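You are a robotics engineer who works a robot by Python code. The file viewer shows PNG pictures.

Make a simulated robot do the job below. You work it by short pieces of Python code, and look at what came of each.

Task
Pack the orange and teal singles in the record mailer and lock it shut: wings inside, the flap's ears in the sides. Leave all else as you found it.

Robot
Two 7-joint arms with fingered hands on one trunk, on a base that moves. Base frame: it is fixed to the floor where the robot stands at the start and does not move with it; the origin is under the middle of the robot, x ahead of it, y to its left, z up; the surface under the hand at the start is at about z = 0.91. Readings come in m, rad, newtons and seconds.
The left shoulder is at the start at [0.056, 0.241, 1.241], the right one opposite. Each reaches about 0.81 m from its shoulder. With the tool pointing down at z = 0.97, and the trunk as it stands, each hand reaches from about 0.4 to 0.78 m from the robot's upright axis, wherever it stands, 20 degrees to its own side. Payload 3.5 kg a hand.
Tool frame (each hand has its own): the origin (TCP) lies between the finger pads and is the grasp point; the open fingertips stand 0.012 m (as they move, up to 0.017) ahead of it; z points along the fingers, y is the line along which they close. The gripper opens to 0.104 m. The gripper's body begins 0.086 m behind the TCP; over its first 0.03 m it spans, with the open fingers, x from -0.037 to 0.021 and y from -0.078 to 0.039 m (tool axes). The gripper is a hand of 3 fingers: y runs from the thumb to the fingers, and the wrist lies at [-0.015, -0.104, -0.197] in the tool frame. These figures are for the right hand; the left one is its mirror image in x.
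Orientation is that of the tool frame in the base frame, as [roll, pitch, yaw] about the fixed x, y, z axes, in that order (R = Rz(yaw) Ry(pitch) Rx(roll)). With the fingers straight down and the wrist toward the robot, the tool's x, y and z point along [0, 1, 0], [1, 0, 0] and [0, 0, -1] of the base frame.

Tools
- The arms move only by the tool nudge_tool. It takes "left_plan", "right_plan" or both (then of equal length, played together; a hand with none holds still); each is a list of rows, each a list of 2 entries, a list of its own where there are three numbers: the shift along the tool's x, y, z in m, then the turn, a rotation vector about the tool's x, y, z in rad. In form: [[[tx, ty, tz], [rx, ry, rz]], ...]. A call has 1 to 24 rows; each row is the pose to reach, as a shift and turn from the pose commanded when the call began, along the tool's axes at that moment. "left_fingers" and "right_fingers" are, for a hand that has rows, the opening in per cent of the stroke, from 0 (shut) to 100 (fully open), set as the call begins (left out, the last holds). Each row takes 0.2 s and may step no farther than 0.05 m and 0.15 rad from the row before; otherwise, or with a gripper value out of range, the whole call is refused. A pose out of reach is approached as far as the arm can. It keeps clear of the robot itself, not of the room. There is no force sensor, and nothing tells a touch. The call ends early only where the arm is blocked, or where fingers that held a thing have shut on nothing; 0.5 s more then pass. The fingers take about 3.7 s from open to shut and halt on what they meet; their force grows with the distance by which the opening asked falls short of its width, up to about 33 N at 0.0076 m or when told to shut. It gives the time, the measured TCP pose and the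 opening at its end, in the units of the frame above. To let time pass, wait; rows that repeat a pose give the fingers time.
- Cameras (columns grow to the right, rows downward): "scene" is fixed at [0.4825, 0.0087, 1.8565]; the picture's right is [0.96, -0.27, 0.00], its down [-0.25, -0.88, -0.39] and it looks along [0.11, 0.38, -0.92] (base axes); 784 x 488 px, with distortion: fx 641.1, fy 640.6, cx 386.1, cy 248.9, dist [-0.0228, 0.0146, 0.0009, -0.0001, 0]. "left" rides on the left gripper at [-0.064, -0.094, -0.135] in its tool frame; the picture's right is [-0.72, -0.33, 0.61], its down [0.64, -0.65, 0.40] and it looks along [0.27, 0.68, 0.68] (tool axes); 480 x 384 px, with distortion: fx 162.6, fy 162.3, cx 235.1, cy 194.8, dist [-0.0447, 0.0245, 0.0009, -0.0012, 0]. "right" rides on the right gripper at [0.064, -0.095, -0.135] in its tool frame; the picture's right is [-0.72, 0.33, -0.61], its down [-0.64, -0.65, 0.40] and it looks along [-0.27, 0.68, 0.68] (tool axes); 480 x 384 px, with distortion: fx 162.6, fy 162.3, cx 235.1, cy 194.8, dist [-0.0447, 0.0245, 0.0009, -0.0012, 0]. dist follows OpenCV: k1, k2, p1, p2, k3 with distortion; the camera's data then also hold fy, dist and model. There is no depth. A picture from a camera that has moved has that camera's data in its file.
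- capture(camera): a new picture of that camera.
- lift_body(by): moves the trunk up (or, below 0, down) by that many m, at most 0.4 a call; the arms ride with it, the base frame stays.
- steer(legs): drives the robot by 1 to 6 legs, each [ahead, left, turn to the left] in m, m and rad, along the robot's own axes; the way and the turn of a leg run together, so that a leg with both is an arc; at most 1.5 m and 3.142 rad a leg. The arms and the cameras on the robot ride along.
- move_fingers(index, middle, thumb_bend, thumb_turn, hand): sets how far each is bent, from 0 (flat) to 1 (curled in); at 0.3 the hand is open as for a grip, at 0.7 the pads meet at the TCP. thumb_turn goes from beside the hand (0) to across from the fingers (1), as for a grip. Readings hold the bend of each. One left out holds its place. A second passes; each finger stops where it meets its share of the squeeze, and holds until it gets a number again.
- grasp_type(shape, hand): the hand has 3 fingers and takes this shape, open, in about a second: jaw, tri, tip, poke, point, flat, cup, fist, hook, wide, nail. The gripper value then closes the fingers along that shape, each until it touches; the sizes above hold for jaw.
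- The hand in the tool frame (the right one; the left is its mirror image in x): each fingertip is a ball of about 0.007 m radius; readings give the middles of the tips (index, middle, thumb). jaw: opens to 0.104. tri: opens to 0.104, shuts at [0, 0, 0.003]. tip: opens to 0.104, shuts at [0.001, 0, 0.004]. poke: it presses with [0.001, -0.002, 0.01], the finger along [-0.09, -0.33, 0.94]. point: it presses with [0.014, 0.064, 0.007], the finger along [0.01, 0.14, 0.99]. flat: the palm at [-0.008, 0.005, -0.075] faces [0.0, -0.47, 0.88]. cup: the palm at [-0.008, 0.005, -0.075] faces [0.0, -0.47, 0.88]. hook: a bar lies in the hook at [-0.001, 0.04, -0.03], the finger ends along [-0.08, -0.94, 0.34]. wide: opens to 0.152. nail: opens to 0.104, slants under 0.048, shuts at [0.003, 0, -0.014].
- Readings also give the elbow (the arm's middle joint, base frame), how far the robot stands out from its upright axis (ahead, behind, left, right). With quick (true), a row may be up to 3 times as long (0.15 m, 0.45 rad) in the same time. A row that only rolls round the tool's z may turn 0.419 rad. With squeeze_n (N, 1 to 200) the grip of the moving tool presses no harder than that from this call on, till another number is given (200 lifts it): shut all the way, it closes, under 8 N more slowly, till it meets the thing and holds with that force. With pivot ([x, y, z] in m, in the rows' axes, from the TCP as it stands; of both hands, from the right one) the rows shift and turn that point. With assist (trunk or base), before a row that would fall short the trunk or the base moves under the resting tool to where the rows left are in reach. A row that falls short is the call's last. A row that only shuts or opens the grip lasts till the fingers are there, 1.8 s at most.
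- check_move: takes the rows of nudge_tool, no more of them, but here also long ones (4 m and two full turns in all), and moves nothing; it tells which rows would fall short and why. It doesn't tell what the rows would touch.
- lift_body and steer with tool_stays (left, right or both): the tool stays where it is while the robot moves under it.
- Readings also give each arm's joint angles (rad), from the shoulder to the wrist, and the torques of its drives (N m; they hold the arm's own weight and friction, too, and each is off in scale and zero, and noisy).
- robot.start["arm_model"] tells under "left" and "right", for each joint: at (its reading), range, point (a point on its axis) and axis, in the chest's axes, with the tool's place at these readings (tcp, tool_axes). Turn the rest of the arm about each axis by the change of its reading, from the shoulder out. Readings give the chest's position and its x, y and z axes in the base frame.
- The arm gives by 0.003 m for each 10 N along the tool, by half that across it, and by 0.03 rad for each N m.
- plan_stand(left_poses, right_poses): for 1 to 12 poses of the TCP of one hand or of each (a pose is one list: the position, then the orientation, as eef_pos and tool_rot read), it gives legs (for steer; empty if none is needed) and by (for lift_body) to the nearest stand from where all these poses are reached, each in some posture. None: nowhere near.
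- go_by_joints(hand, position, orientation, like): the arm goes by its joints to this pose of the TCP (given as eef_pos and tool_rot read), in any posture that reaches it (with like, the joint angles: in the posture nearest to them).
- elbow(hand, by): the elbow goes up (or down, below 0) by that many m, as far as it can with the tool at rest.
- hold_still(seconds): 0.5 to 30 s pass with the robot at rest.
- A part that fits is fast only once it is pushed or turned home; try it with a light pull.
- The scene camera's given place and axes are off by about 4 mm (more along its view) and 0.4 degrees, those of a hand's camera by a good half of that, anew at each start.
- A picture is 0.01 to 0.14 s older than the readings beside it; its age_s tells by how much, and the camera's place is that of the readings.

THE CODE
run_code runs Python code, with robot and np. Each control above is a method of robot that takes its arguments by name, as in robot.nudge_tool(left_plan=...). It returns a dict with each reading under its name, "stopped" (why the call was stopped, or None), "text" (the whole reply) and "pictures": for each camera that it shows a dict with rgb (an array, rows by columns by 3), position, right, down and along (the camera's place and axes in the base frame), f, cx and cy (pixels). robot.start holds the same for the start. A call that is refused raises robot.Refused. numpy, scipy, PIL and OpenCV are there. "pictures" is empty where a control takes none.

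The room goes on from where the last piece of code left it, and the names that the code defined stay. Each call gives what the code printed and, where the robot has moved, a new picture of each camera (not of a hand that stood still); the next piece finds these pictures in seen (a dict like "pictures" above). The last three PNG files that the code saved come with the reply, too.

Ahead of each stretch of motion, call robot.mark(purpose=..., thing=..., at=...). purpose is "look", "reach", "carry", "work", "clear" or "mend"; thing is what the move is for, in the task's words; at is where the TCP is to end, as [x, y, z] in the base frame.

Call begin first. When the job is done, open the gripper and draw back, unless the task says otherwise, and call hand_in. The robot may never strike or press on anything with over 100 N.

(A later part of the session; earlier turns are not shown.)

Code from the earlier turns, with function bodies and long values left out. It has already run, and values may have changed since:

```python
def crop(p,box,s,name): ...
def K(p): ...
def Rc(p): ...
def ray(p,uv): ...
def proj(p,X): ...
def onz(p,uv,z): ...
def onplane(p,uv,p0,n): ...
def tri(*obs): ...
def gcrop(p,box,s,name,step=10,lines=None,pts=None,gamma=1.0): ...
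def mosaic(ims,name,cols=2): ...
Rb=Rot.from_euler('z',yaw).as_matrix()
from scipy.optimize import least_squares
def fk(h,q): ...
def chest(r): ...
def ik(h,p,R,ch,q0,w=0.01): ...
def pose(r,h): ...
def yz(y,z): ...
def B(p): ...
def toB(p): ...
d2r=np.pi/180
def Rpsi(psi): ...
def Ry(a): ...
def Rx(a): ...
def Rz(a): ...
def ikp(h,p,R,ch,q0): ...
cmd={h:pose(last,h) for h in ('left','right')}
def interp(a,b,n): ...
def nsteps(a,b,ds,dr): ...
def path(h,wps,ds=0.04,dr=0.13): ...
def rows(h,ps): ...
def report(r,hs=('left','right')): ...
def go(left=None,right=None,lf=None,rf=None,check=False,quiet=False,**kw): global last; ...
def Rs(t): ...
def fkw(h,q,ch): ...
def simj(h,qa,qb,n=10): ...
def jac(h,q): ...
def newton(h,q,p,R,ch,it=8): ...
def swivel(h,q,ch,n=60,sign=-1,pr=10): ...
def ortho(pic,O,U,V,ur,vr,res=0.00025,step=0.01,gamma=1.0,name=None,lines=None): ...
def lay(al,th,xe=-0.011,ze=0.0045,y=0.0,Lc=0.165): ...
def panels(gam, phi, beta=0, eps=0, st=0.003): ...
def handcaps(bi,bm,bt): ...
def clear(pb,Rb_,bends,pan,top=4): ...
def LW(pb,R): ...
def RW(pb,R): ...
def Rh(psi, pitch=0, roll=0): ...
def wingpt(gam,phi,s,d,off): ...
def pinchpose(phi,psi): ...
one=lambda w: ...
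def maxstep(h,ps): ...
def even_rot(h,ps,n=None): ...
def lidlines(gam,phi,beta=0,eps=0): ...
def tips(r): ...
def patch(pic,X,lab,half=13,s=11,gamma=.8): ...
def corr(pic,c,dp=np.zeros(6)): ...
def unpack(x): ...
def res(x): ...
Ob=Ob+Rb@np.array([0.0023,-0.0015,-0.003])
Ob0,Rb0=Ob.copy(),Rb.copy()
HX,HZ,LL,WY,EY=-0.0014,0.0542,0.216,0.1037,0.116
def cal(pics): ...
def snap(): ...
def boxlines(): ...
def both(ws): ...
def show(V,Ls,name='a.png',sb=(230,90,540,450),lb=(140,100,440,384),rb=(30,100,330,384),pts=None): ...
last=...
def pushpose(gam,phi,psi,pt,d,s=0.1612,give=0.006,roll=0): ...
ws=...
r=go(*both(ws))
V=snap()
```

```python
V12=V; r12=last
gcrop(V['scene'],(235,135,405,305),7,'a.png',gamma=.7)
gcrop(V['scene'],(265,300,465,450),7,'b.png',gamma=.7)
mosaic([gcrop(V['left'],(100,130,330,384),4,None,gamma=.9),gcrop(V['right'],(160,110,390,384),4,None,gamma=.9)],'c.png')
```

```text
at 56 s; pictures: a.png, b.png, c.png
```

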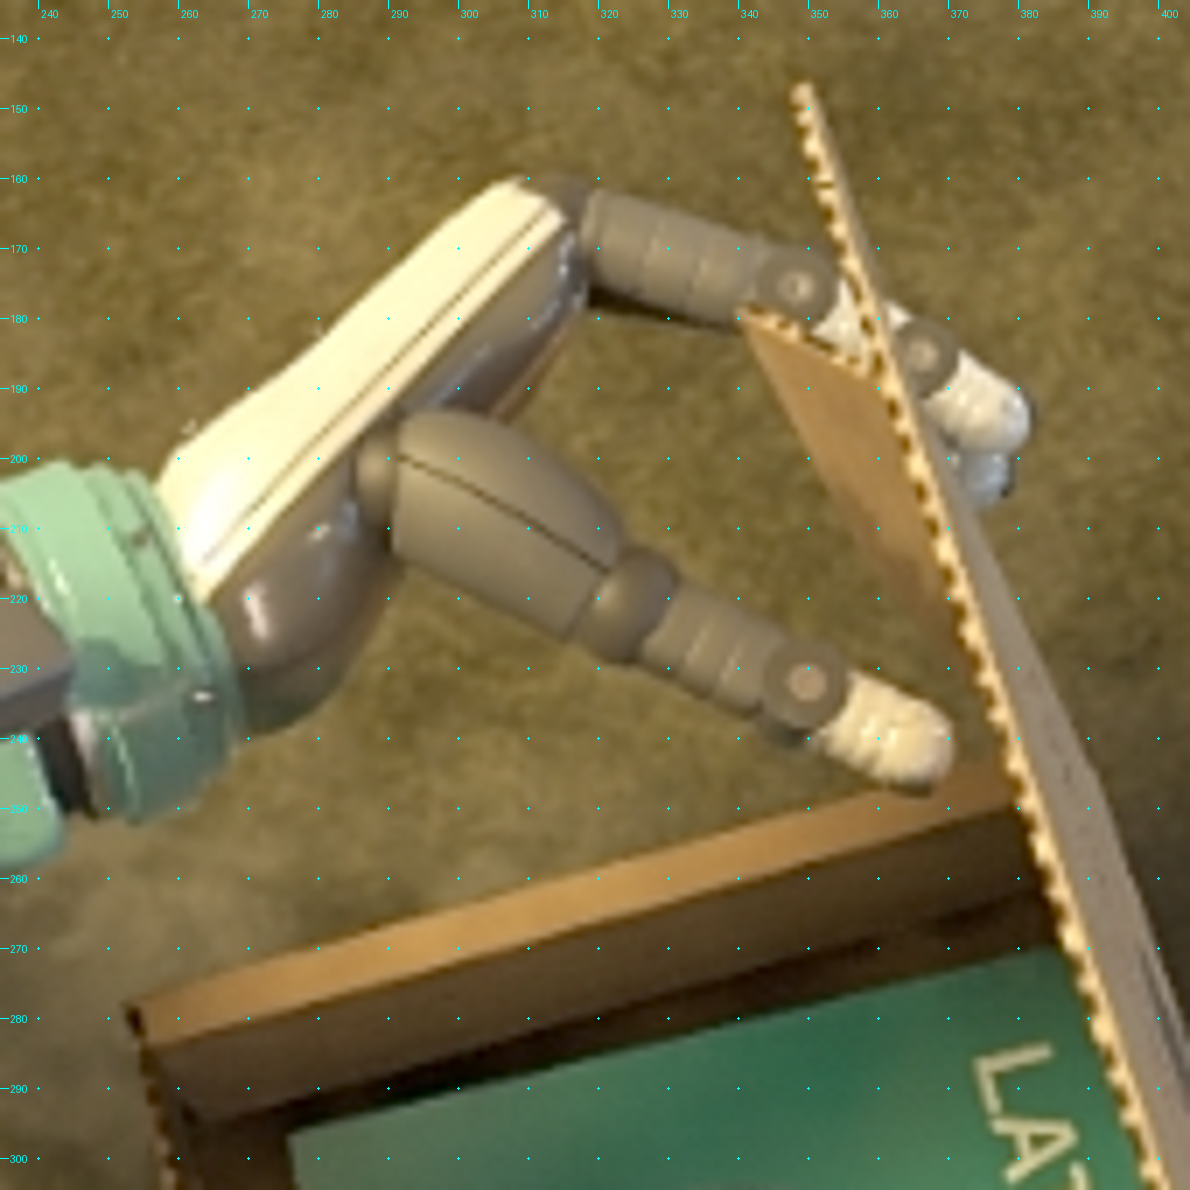

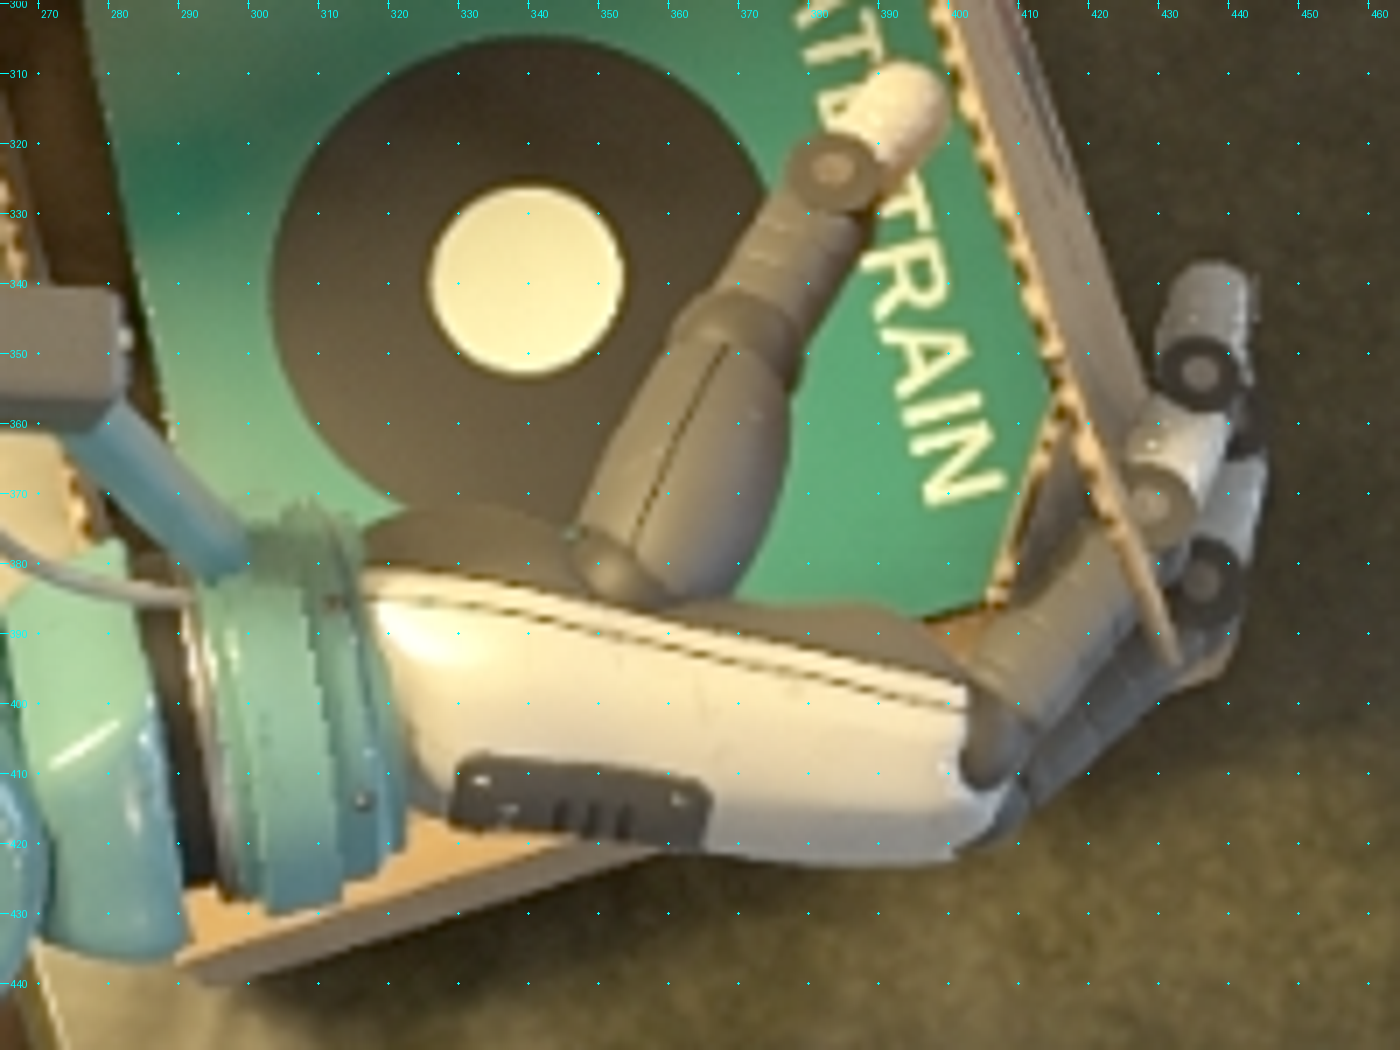

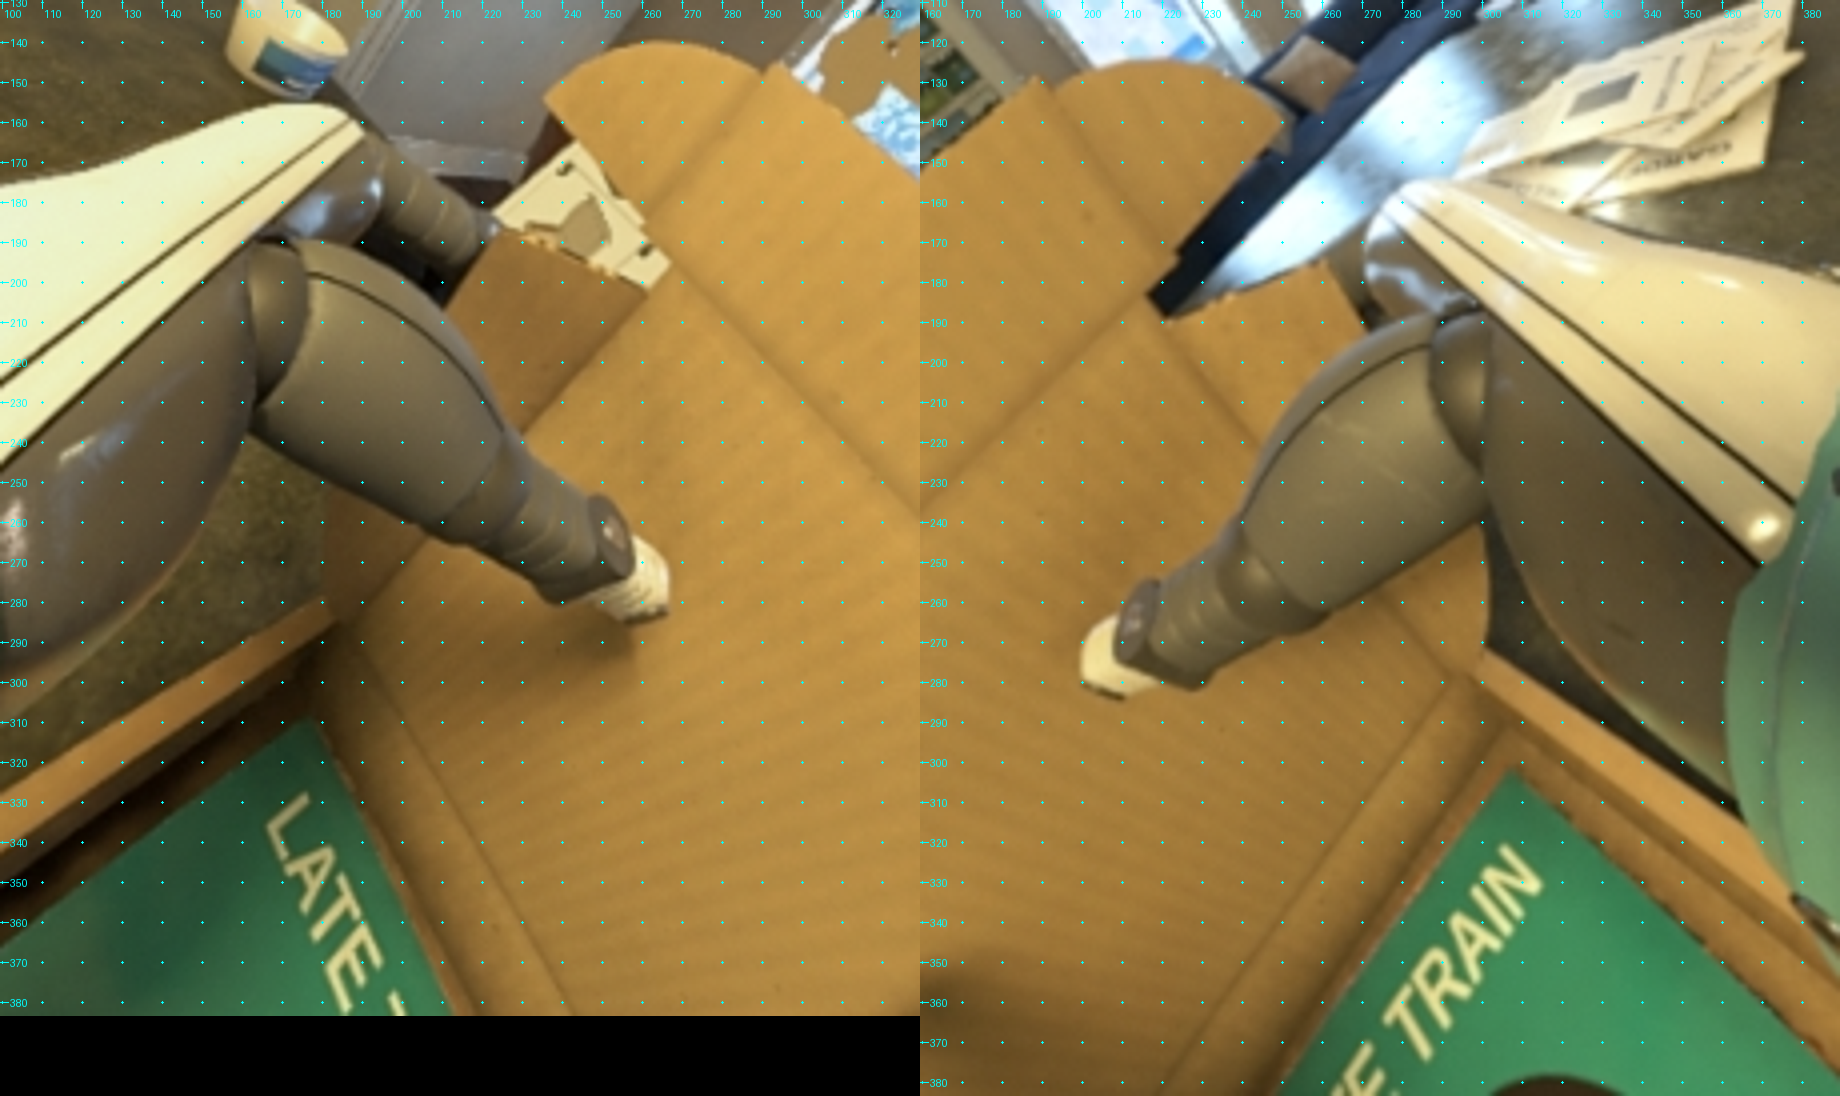

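```python
ST=dict(x=0,y=0,yaw=0,tip=0,gam=80,phL=40,phR=40,beta=0,epL=0,epR=0)
def feats(st):
    g=st['gam']*d2r; s_=np.array([-np.cos(g),0,np.sin(g)]); n_=np.array([-np.sin(g),0,-np.cos(g)]); H=np.array([HX,0,HZ]); o={}
    b=st['beta']*d2r; u_=np.cos(b)*s_+np.sin(b)*n_; v_=-np.sin(b)*s_+np.cos(b)*n_; F=H+LL*s_
    for sg,k in ((1,'L'),(-1,'R')):
        Y=np.array([0,sg,0.]); ph=st['ph'+k]*d2r; ep=st['ep'+k]*d2r; w=np.cos(ph)*Y+np.sin(ph)*n_; e=np.cos(ep)*Y+np.sin(ep)*v_
        o['wing'+k]=H+.2022*s_+WY*Y+.0393*w; o['knee'+k]=H+.089*s_+WY*Y+.0393*w; o['wroot'+k]=H+.2055*s_+WY*Y
        o['notch'+k]=F+(WY+.001)*Y; o['hinge'+k]=H+WY*Y; o['flap'+k]=F+EY*Y+.047*u_; o['ear'+k]=F+EY*Y+.006*u_+.0415*e; o['froot'+k]=F+EY*Y
        o['Fo'+k]=np.array([-.216,.121*sg,.0515]); o['Fi'+k]=np.array([-.2122,.1083*sg,.053]); o['Bo'+k]=np.array([-.0005,.121*sg,.0535]); o['Fw'+k]=np.array([-.216,.1128*sg,.0502]); o['Fb'+k]=np.array([-.216,.1195*sg,.002]); o['Bb'+k]=np.array([0,.1195*sg,.002])
    Rt=Ry(-st['tip']); P0=np.array([-.216,0,.001]); Rw=Rb0@Rz(st['yaw']); O=Ob0+Rb0@np.array([st['x'],st['y'],0])/1000
    return {k:O+Rw@(P0+Rt@(v-P0)) for k,v in o.items()}
def fit(V,ob,free,st=None):
    st=dict(st or ST)
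    def f(x):
        F=feats({**st,**dict(zip(free,x))})
        return np.concatenate([proj(V[c],F[n])[0]-uv for c,d in ob.items() for n,uv in d.items()])
    s=least_squares(f,[st[k] for k in free],loss='soft_l1'); st.update(dict(zip(free,s.x.round(2).tolist())))
    print(st); print([(c[0],n,e.round(1).tolist()) for (c,n),e in zip([(c,n) for c,d in ob.items() for n in d],s.fun.reshape(-1,2))])
    return st
def setbox(st):
    global Ob,Rb,ST
    ST=dict(st); Rb=Rb0@Rz(st['yaw']); Ob=Ob0+Rb0@np.array([st['x'],st['y'],0])/1000
def stlines(st): return lidlines(st['gam'],(st['phL'],st['phR']),st['beta'],(st['epL'],st['epR']))+boxlines()
ob={'scene':{'FoL':(252,277.5),'FiL':(256.3,284.5),'FoR':(289,437),'earL':(349,146.3),'earR':(432.3,394.5),'wingL':(340.3,179),'wingR':(406,385)},
'left':{'earL':(235.5,153.5),'flapL':(293,144.5),'notchL':(267.5,195.5),'wrootL':(262,201.5),'wingL':(223.5,187),'hingeL':(186,286)},
'right':{'earR':(251,139),'flapR':(188.5,128),'notchR':(216,182.5),'wrootR':(221,189.5),'wingR':(259.5,175),'hingeR':(294,278)}}
st=fit(V,ob,['x','y','yaw','tip','gam','phL','phR']); setbox(st)
show(V,stlines(st),pts=tips(last)); print(toB(np.array(tips(last))))
```

```text
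{'x': -9.01, 'y': -11.4, 'yaw': -3.21, 'tip': -0.18, 'gam': 80.01, 'phL': 39.66, 'phR': 38.23, 'beta': 0, 'epL': 0, 'epR': 0}
[('s', 'FoL', [-0.7, -0.0]), ('s', 'FiL', [-0.9, -0.4]), ('s', 'FoR', [0.3, 0.1]), ('s', 'earL', [1.5, 2.4]), ('s', 'earR', [-0.5, 0.1]), ('s', 'wingL', [-0.1, -0.4]), ('s', 'wingR', [-0.2, -1.0]), ('l', 'earL', [-0.6, 1.0]), ('l', 'flapL', [-0.3, 1.1]), ('l', 'notchL', [-0.3, -0.2]), ('l', 'wrootL', [-0.8, 2.0]), ('l', 'wingL', [0.2, 0.4]), ('l', 'hingeL', [0.8, 0.0]), ('r', 'earR', [-1.1, -0.1]), ('r', 'flapR', [-0.2, -1.1]), ('r', 'notchR', [-1.8, -1.1]), ('r', 'wrootR', [-0.9, 0.8]), ('r', 'wingR', [1.0, -1.1]), ('r', 'hingeR', [-1.0, 0.1])]
[[-0.0207  0.1113  0.2254]
 [-0.0248  0.1121  0.2057]
 [-0.0518  0.0587  0.2131]
 [-0.0087 -0.0933  0.2254]
 [-0.0102 -0.0955  0.2086]
 [-0.0467 -0.0434  0.2139]]
at 56 s; pictures: a.png, ba.png
```

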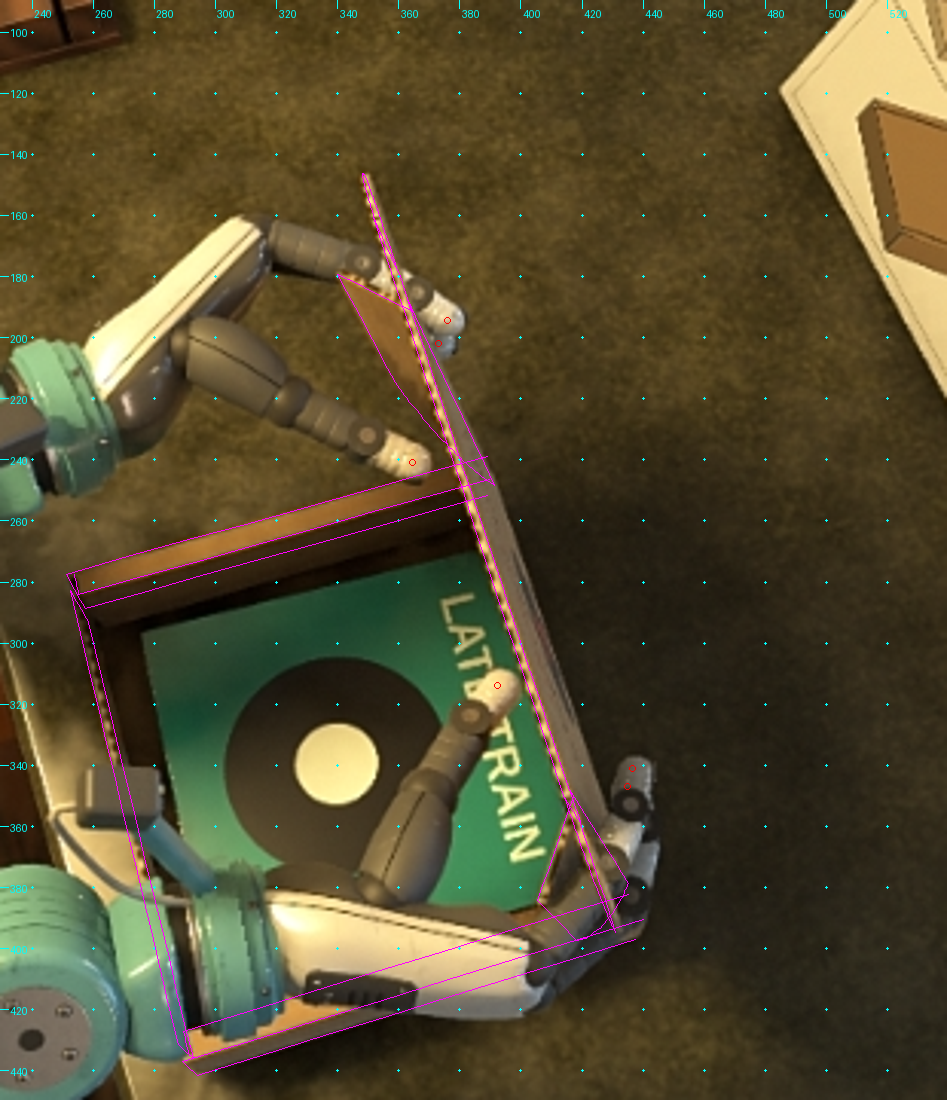

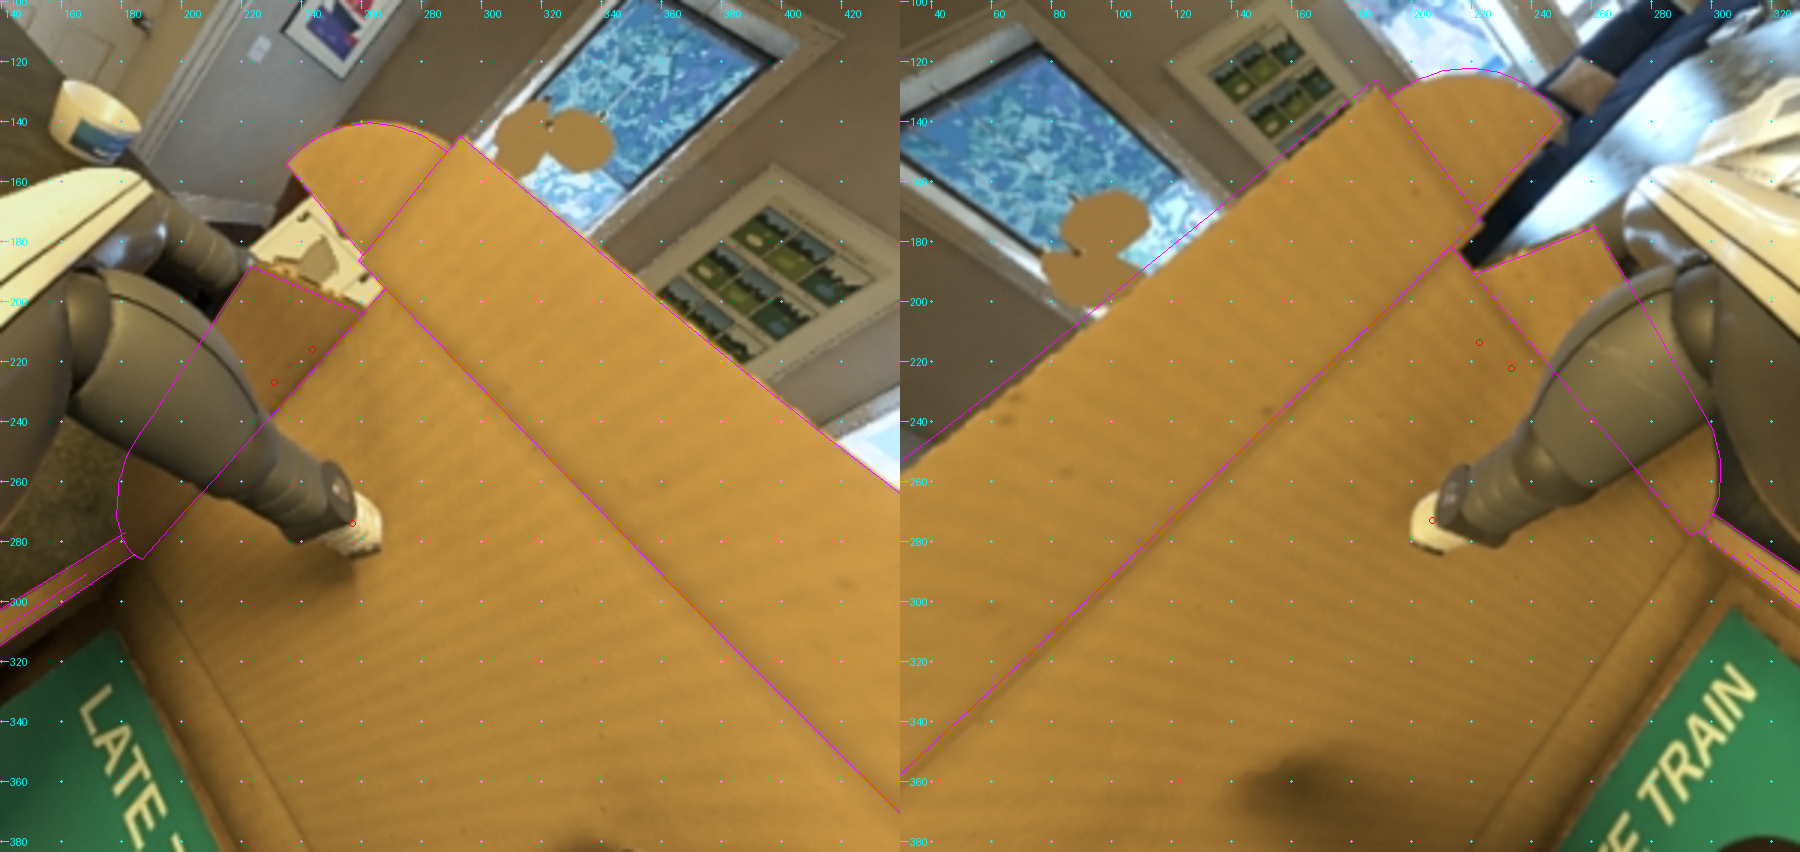

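```python
def handcaps(bi,bm,bt):
    caps=[]
    def L(a,b,bend): t=(bend-.3)/.3; return np.array(a)+(np.array(b)-np.array(a))*t
    for nm,x0,x1,bd,k in (('index',-.012,-.006,bi,0),('middle',.014,.011,bm,1)):
        M=np.array([x0,.030+.004*k,-.081]); Pp=L([x0,.056+.008*k,-.043-.002*k],[x0,.037+.009*k,-.034],bd); D=L([(x0+x1)/2,.06+.005*k,-.018],[(x0+x1)/2,.03+.006*k,-.01],bd); T=L([x1,.059,.0035],[x1,.020,.004],bd)
        caps+=[(nm+'P',M,Pp,.009),(nm+'M',Pp,D,.008),(nm+'D',D,T,.007)]
    C=np.array([-.008,-.028,-.08]); M=L([-.006,-.048,-.05],[-.006,-.039,-.048],bt); I=L([-.002,-.057,-.018],[-.002,-.031,-.016],bt); T=L([0,-.06,.002],[0,-.021,.003],bt)
    caps+=[('thC',C,(C+2*M)/3,.015),('thP',M,I,.0095),('thD',I,T,.0075)]
    for x in (-.008,.013): caps.append(('palm',np.array([x,-.045,-.113]),np.array([x,.018,-.083]),.017))
    caps+=[('ring',np.array([.015,-.066,-.137]),np.array([.015,-.075,-.153]),.034),('wrist',np.array([.015,-.09,-.18]),np.array([.015,-.104,-.197]),.045),('cam',np.array([-.066,-.098,-.14]),np.array([-.066,-.1,-.142]),.022)]
    return caps
SP,DP,PT=0.170,0.026,30
pp,Rp=pinchpose(38,40)
so=pp+np.array([-np.sin(38*d2r),np.cos(38*d2r),0])*0.012+np.array([-0.004,0,0])
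print(so,clear(so,Rp,(.52,.52,.52),panels(90,38)),clear(so,Rp,(.52,.52,.52),panels(82,38)))
robot.mark(purpose='mend',thing="mailer's wings",at=LW(pp,Rp)[0].tolist())
r=go(*both([(so,Rp,7)]),lf=42,rf=42)
V=snap(); show(V,lidlines(90,38)+boxlines(),pts=tips(last))
```

```text
[-0.03    0.1359  0.2268] [(19.4, 'indexD', 'wing'), (20.0, 'middleD', 'wing'), (21.2, 'indexM', 'ear'), (22.4, 'indexP', 'ear')] [(5.9, 'thD', 'wing'), (9.6, 'thP', 'wing'), (20.4, 'thD', 'lid'), (22.3, 'indexP', 'ear')]
t 58.0 stopped None
  left p [0.5669 0.4081 1.1344] box [-0.0308  0.1355  0.2274] err [-0.0007 -0.0004  0.0006] [ 0.    -0.002 -0.003] w 0.0442 bend [0.53, 0.53, 0.53, 1.0]
     q [0.925, 0.524, -0.646, 1.941, 0.344, -1.227, 1.857] tq [11.68, 1.48, 5.16, 2.89, -0.57, 0.67, 0.03] elb [0.1982, 0.6369, 1.0743] 
     tips [[-0.0059, 0.0287, 0.0031], [0.0116, 0.0291, 0.0037], [-0.0007, -0.0305, 0.0033]]
  right p [0.5734 0.136  1.1355] box [-0.0297 -0.1367  0.2285] err [ 0.0003 -0.0008  0.0017] [ 0.001 -0.001 -0.002] w 0.0425 bend [0.53, 0.53, 0.53, 1.0]
     q [0.829, 0.517, -0.536, 2.046, 0.244, -1.353, 1.868] tq [11.57, 2.36, 3.87, 3.25, -0.55, 0.79, 0.03] elb [0.245, -0.1127, 1.0537] 
     tips [[0.0056, 0.0293, 0.0043], [-0.0112, 0.0294, 0.003], [-0.0006, -0.0291, 0.0041]]
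at 58 s; pictures: scene, right, left, a.png, ba.png
```

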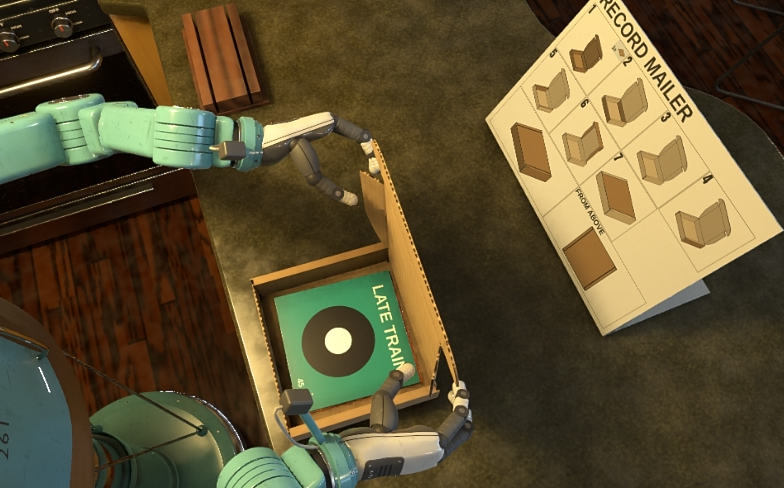

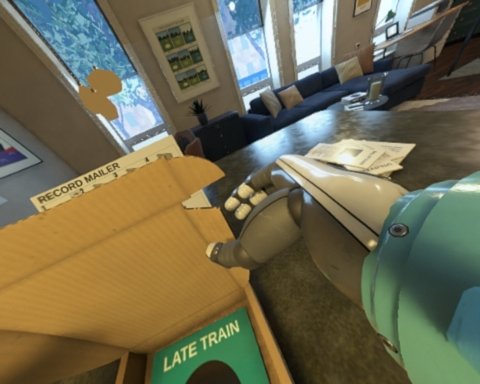

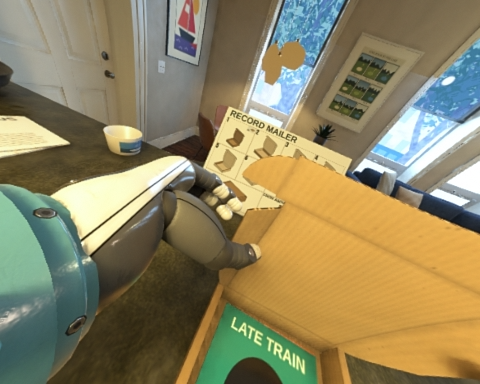

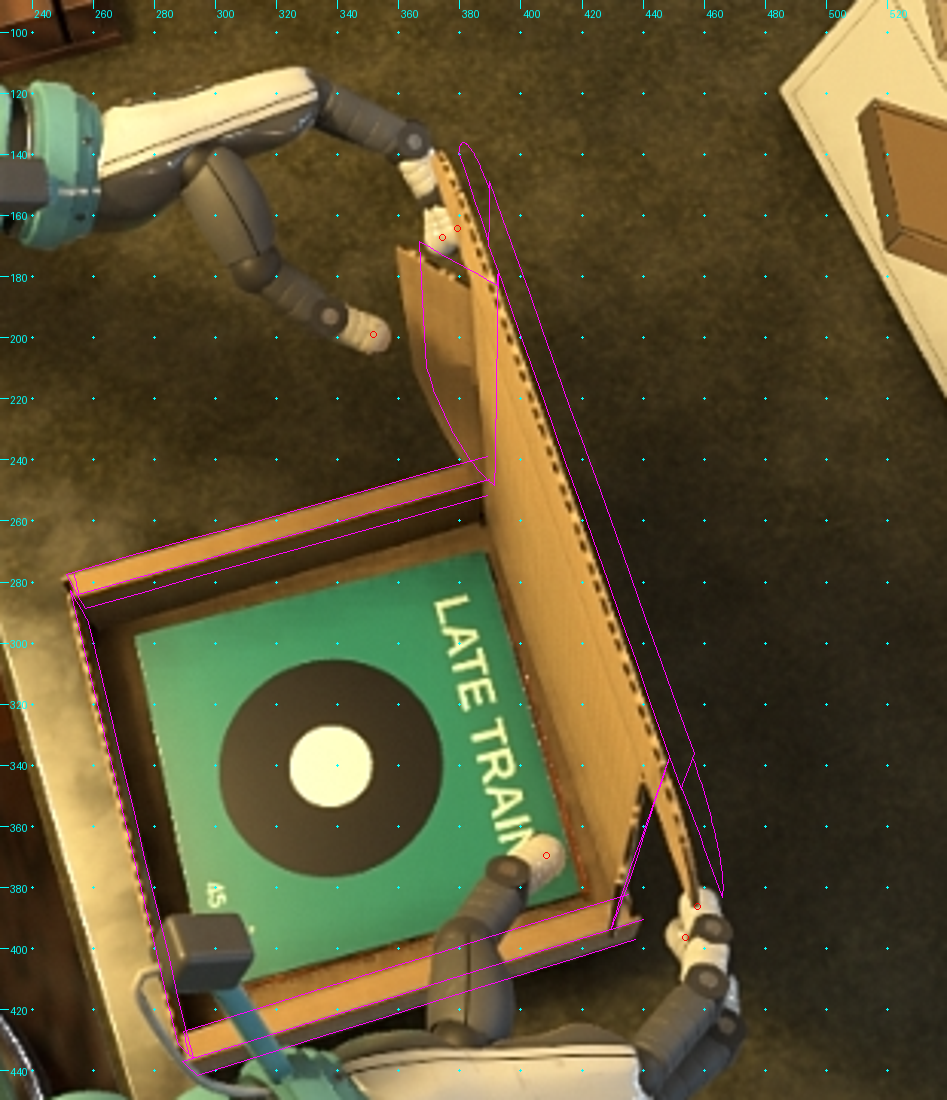

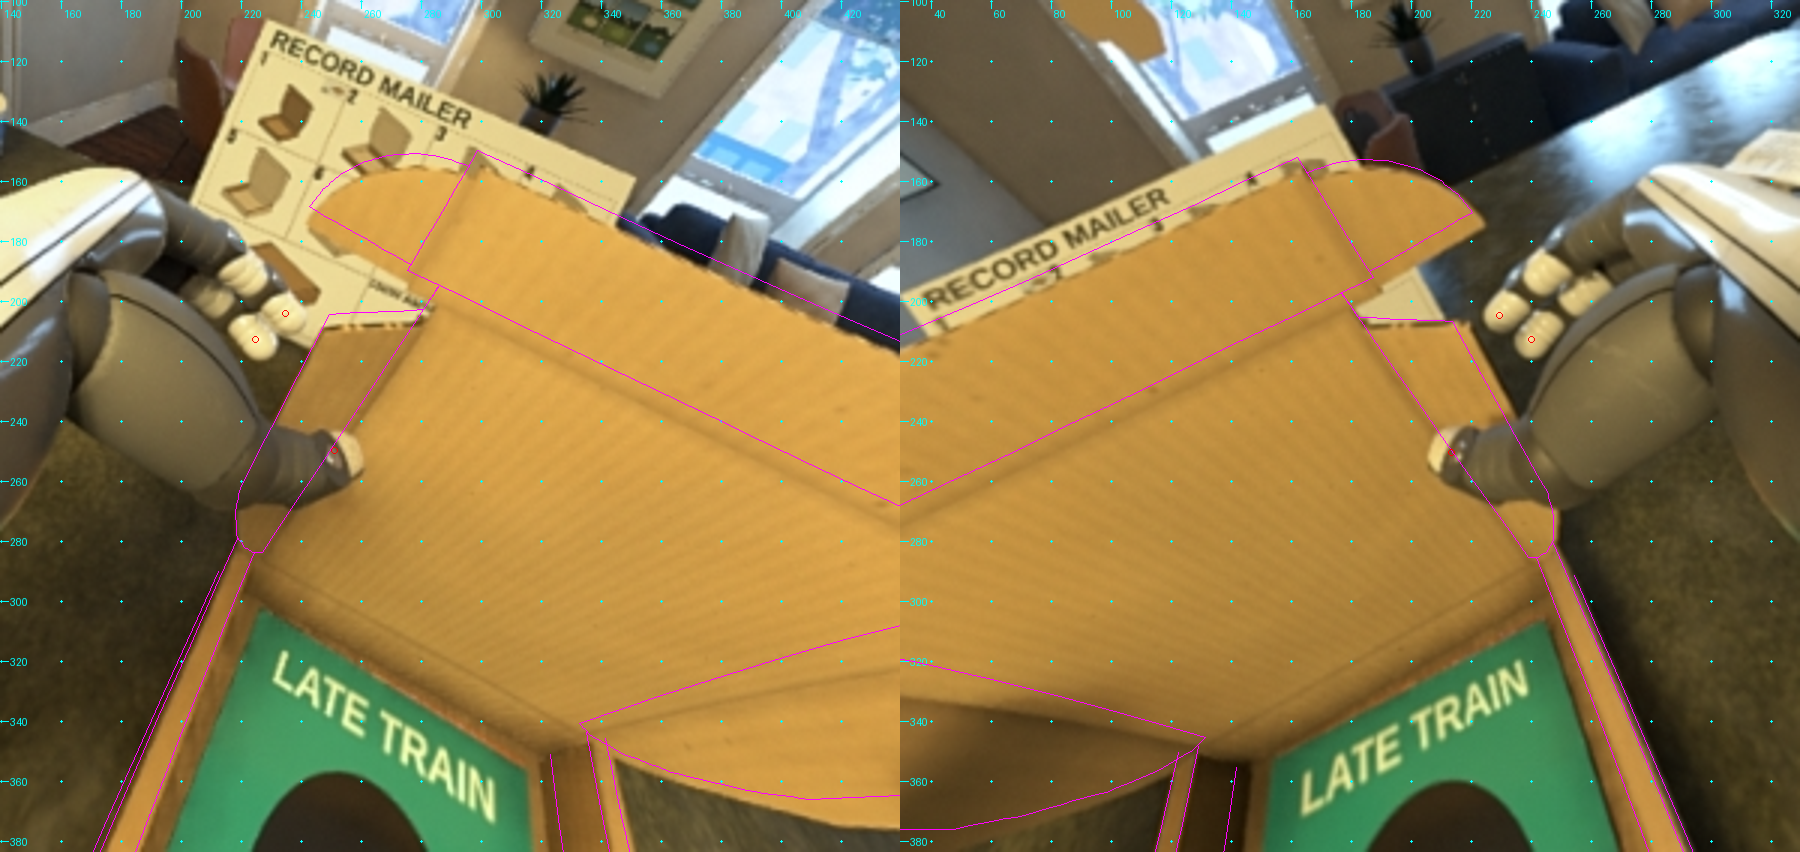

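```python
ob={'scene':{'FoL':(250,278),'FoR':(287.5,437),'BoR':(439.5,391),'wingL':(359.5,170.5),'wingR':(430.5,383)},
'left':{'earL':(242,174),'flapL':(297,156),'notchL':(284.5,201.5),'wingL':(247.5,209.5)},
'right':{'earR':(224.5,174.5),'flapR':(164,156),'notchR':(178,201),'wingR':(219,207.5)}}
st=fit(V,ob,['x','y','yaw','gam','phL','phR'],{**ST,'tip':0}); setbox(st)
def pinchpose(phi,psi,gam=90,give=0.0,d=None,s=None,dx=0.0,pt=None):
    R=Ry(gam-90)@Rh(psi,PT if pt is None else pt)
    return wingpt(gam,phi,s or SP,d or DP,0)-R@np.array([0.001,0.0005,.0035])-np.array([-dx,give,0]),R
G=st['gam']
seq=[(37,40,G),(60,62,G),(88,67,G),(88,67,70),(88,67,55),(88,67,45),(88,67,38),(88,67,33)]
for a,b,g in seq: print(a,b,g,[c for c in clear(*pinchpose(a,b,g),(.7,.7,.7),panels(g,a),12) if c[2]!='wing'][:5])
c=go(*both([(*pinchpose(a,b,g,0.005 if a>80 else 0),1) for a,b,g in seq]),check=True)
```

```text
{'x': -10.43, 'y': -12.78, 'yaw': -3.4, 'tip': 0, 'gam': 87.14, 'phL': 35.62, 'phR': 29.44, 'beta': 0, 'epL': 0, 'epR': 0}
[('s', 'FoL', [0.7, 0.1]), ('s', 'FoR', [0.5, 1.0]), ('s', 'BoR', [-0.6, 0.7]), ('s', 'wingL', [-0.3, 0.1]), ('s', 'wingR', [0.6, -3.4]), ('l', 'earL', [-1.4, -0.8]), ('l', 'flapL', [3.4, -1.0]), ('l', 'notchL', [1.0, -0.9]), ('l', 'wingL', [-0.5, -0.0]), ('r', 'earR', [0.5, -0.1]), ('r', 'flapR', [-1.1, 0.2]), ('r', 'notchR', [1.3, 1.3]), ('r', 'wingR', [0.5, 0.6])]
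37 40 87.14 [(11.4, 'indexP', 'ear'), (12.7, 'indexM', 'ear'), (16.4, 'indexD', 'lid'), (18.6, 'thD', 'lid'), (24.4, 'middleD', 'lid')]
60 62 87.14 [(15.9, 'indexD', 'lid'), (18.1, 'thD', 'lid'), (24.0, 'middleD', 'lid'), (25.0, 'indexP', 'ear'), (25.9, 'indexM', 'ear')]
88 67 87.14 [(12.4, 'indexD', 'lid'), (20.0, 'thD', 'lid'), (20.9, 'middleD', 'lid'), (22.1, 'indexM', 'lid'), (26.2, 'cam', 'mid')]
88 67 70 [(12.4, 'indexD', 'lid'), (20.0, 'thD', 'lid'), (20.9, 'middleD', 'lid'), (22.1, 'indexM', 'lid'), (26.2, 'cam', 'mid')]
88 67 55 [(12.4, 'indexD', 'lid'), (20.0, 'thD', 'lid'), (20.9, 'middleD', 'lid'), (22.1, 'indexM', 'lid'), (26.2, 'cam', 'mid')]
88 67 45 [(12.4, 'indexD', 'lid'), (20.0, 'thD', 'lid'), (20.9, 'middleD', 'lid'), (22.1, 'indexM', 'lid'), (26.2, 'cam', 'mid')]
88 67 38 [(12.4, 'indexD', 'lid'), (20.0, 'thD', 'lid'), (20.9, 'middleD', 'lid'), (22.1, 'indexM', 'lid'), (26.2, 'cam', 'mid')]
88 67 33 [(8.4, 'ring', 'table'), (12.4, 'indexD', 'lid'), (14.2, 'palm', 'wall'), (20.0, 'thD', 'lid'), (20.9, 'middleD', 'lid')]
left hand would fall short: row 7, 8 (row 7: joint 7 at its end (1 is at the shoulder); short by 0.017 m and 0.105 rad; another posture of the arm reaches the last pose; with assist the robot looks for a place from which the rows are in reach)
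right hand would fall short: row 7, 8 (row 7: joint 7 at its end (1 is at the shoulder); short by 0.012 m and 0.07 rad; another posture of the arm reaches the last pose; with assist the robot looks for a place from which the rows are in reach)
left fingertips at the last pose, as now bent (base frame): [[0.442, 0.393, 1.047], [0.45, 0.396, 1.033], [0.432, 0.34, 1.023]]
right fingertips at the last pose, as now bent (base frame): [[0.446, 0.145, 1.048], [0.454, 0.142, 1.033], [0.435, 0.197, 1.023]]
at 58 s; pictures: scene
```

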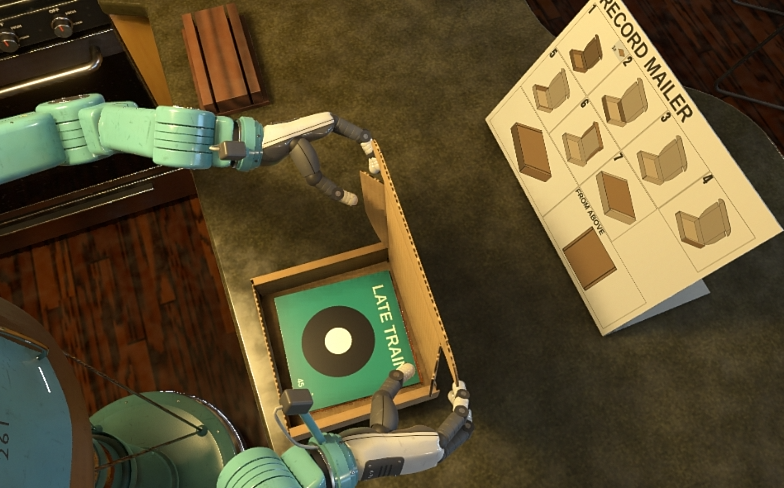

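```python
ch=chest(last)
for pt,psi in [(38,67),(42,67),(38,64)]:
    PT=pt
    seq=[(35,38,G),(60,62,G),(88,psi,G),(88,psi,70),(88,psi,55),(88,psi,45),(88,psi,40),(88,psi,35),(88,psi,30)]
    print(pt,psi,[c for c in clear(*pinchpose(30,36,G),(.6,.6,.6),panels(G,30),12) if c[2]!='wing'][:3])
    pl,pr=both([(*pinchpose(a,b,g,0.005 if a>80 else 0),1) for a,b,g in seq])
    c=robot.check_move(left_plan=rows('left',pl),right_plan=rows('right',pr)); print(c['text'].split('left fingertips')[0])
    for h,ps in (('left',pl),('right',pr)):
        q=np.array(last[h+'_joint angles']); a=cmd[h]
        for i,b in enumerate(ps):
            for p,R in interp(a,b,4): q=newton(h,q,p,R,ch)
            a=b
            if i in (2,4,7): print('   ',h,i,q.round(2))
```

```text
38 67 [(5.3, 'indexP', 'ear'), (8.1, 'indexM', 'ear'), (23.3, 'thD', 'lid')]
left hand would fall short: row 8, 9 (row 8: joint 7 at its end (1 is at the shoulder); short by 0.005 m and 0.035 rad; another posture of the arm reaches the last pose; with assist the robot looks for a place from which the rows are in reach)
right hand would fall short: row 9 (row 9: joint 7 at its end (1 is at the shoulder); short by 0.014 m and 0.087 rad; another posture of the arm reaches the last pose; with assist the robot looks for a place from which the rows are in reach)

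    left 2 [ 1.06  0.19 -0.87  1.84 -0.14 -1.81  2.15]
    left 4 [ 0.74  0.41 -1.23  2.07 -0.89 -1.63  2.64]
    left 7 [ 0.63  0.4  -1.41  1.76 -1.37 -1.64  3.09]
    right 2 [ 1.    0.2  -0.8   1.91 -0.25 -1.91  2.11]
    right 4 [ 0.69  0.4  -1.21  2.09 -0.97 -1.73  2.59]
    right 7 [ 0.59  0.4  -1.39  1.78 -1.4  -1.74  3.03]
42 67 [(2.3, 'indexP', 'ear'), (6.5, 'indexM', 'ear'), (23.3, 'thD', 'lid')]
left hand would fall short: row 9 (row 9: joint 7 at its end (1 is at the shoulder); short by 0.01 m and 0.052 rad; another posture of the arm reaches the last pose; with assist the robot looks for a place from which the rows are in reach)

    left 2 [ 1.12  0.19 -0.89  1.81 -0.06 -1.86  2.13]
    left 4 [ 0.8   0.4  -1.27  2.09 -0.8  -1.71  2.59]
    left 7 [ 0.68  0.41 -1.46  1.81 -1.28 -1.7   3.02]
    right 2 [ 1.05  0.2  -0.82  1.87 -0.18 -1.97  2.1 ]
    right 4 [ 0.75  0.4  -1.24  2.11 -0.88 -1.82  2.55]
    right 7 [ 0.64  0.4  -1.44  1.83 -1.32 -1.81  2.96]
38 64 [(5.3, 'indexP', 'ear'), (8.1, 'indexM', 'ear'), (23.3, 'thD', 'lid')]
left hand would fall short: row 8, 9 (row 8: joint 7 at its end (1 is at the shoulder); short by 0.003 m and 0.017 rad; another posture of the arm reaches the last pose; with assist the robot looks for a place from which the rows are in reach)
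right hand would fall short: row 9 (row 9: joint 7 at its end (1 is at the shoulder); short by 0.012 m and 0.07 rad; another posture of the arm reaches the last pose; with assist the robot looks for a place from which the rows are in reach)

    left 2 [ 1.05  0.22 -0.86  1.87 -0.1  -1.77  2.12]
    left 4 [ 0.71  0.43 -1.21  2.09 -0.89 -1.56  2.61]
    left 7 [ 0.6   0.43 -1.38  1.78 -1.41 -1.57  3.08]
    right 2 [ 0.99  0.22 -0.79  1.93 -0.21 -1.87  2.09]
    right 4 [ 0.66  0.43 -1.18  2.12 -0.96 -1.67  2.57]
    right 7 [ 0.57  0.43 -1.36  1.8  -1.43 -1.68  3.01]
at 58 s; pictures: scene
```

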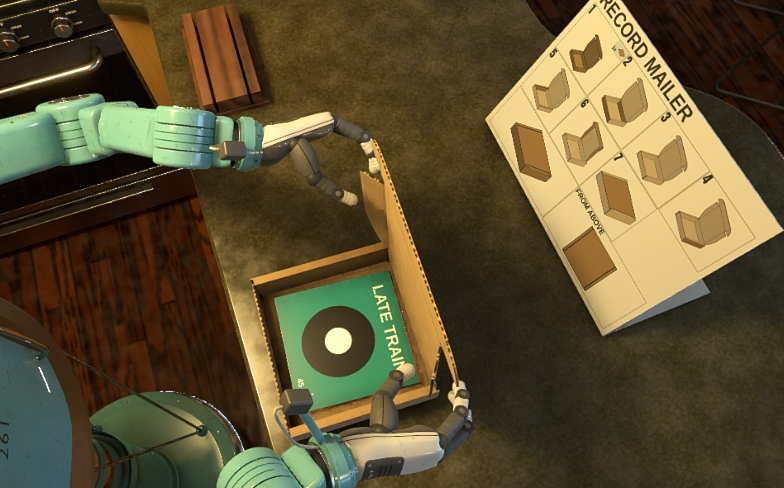

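```python
PT,SP,DP=34,0.166,0.0245
robot.mark(purpose='mend',thing="mailer's wings",at=LW(*pinchpose(35,42,G))[0].tolist())
r=go(path('left',[(*LW(*pinchpose(35.5,42,G)),4)]),path('right',[(*RW(*pinchpose(30,40,G)),4)]),lf=14,rf=14,quiet=True)
r=go([cmd['left']],[cmd['right']],lf=0,rf=0,squeeze_n=24)
V=snap(); show(V,stlines(ST),pts=tips(last))
```

```text
t 60.8 stopped None
  left p [0.5686 0.3964 1.1273] box [-0.0284  0.1251  0.2203] err [-0.0024  0.     -0.0017] [-0.    -0.005 -0.005] w 0.0 bend [0.7, 0.7, 0.7, 1.0]
     q [0.942, 0.475, -0.691, 1.927, 0.251, -1.276, 1.866] tq [12.65, 0.41, 5.64, 3.01, -0.7, 0.68, 0.03] elb [0.2082, 0.6254, 1.0709] 
     tips [[-0.0061, 0.005, 0.0039], [0.0111, 0.0072, 0.0042], [0.0003, -0.006, 0.0025]]
  right p [0.5771 0.1458 1.1291] box [-0.0241 -0.1256  0.2221] err [-0.0002  0.0008  0.    ] [ 0.003 -0.002  0.003] w 0.0001 bend [0.71, 0.7, 0.7, 1.0]
     q [0.848, 0.494, -0.578, 2.023, 0.201, -1.365, 1.847] tq [11.56, 1.63, 4.04, 3.22, -0.62, 0.55, 0.05] elb [0.247, -0.1072, 1.0561] 
     tips [[0.0049, 0.0047, 0.0033], [-0.01, 0.0068, 0.003], [0.0008, -0.0056, 0.0019]]
at 61 s; pictures: scene, right, left, a.png, ba.png
```

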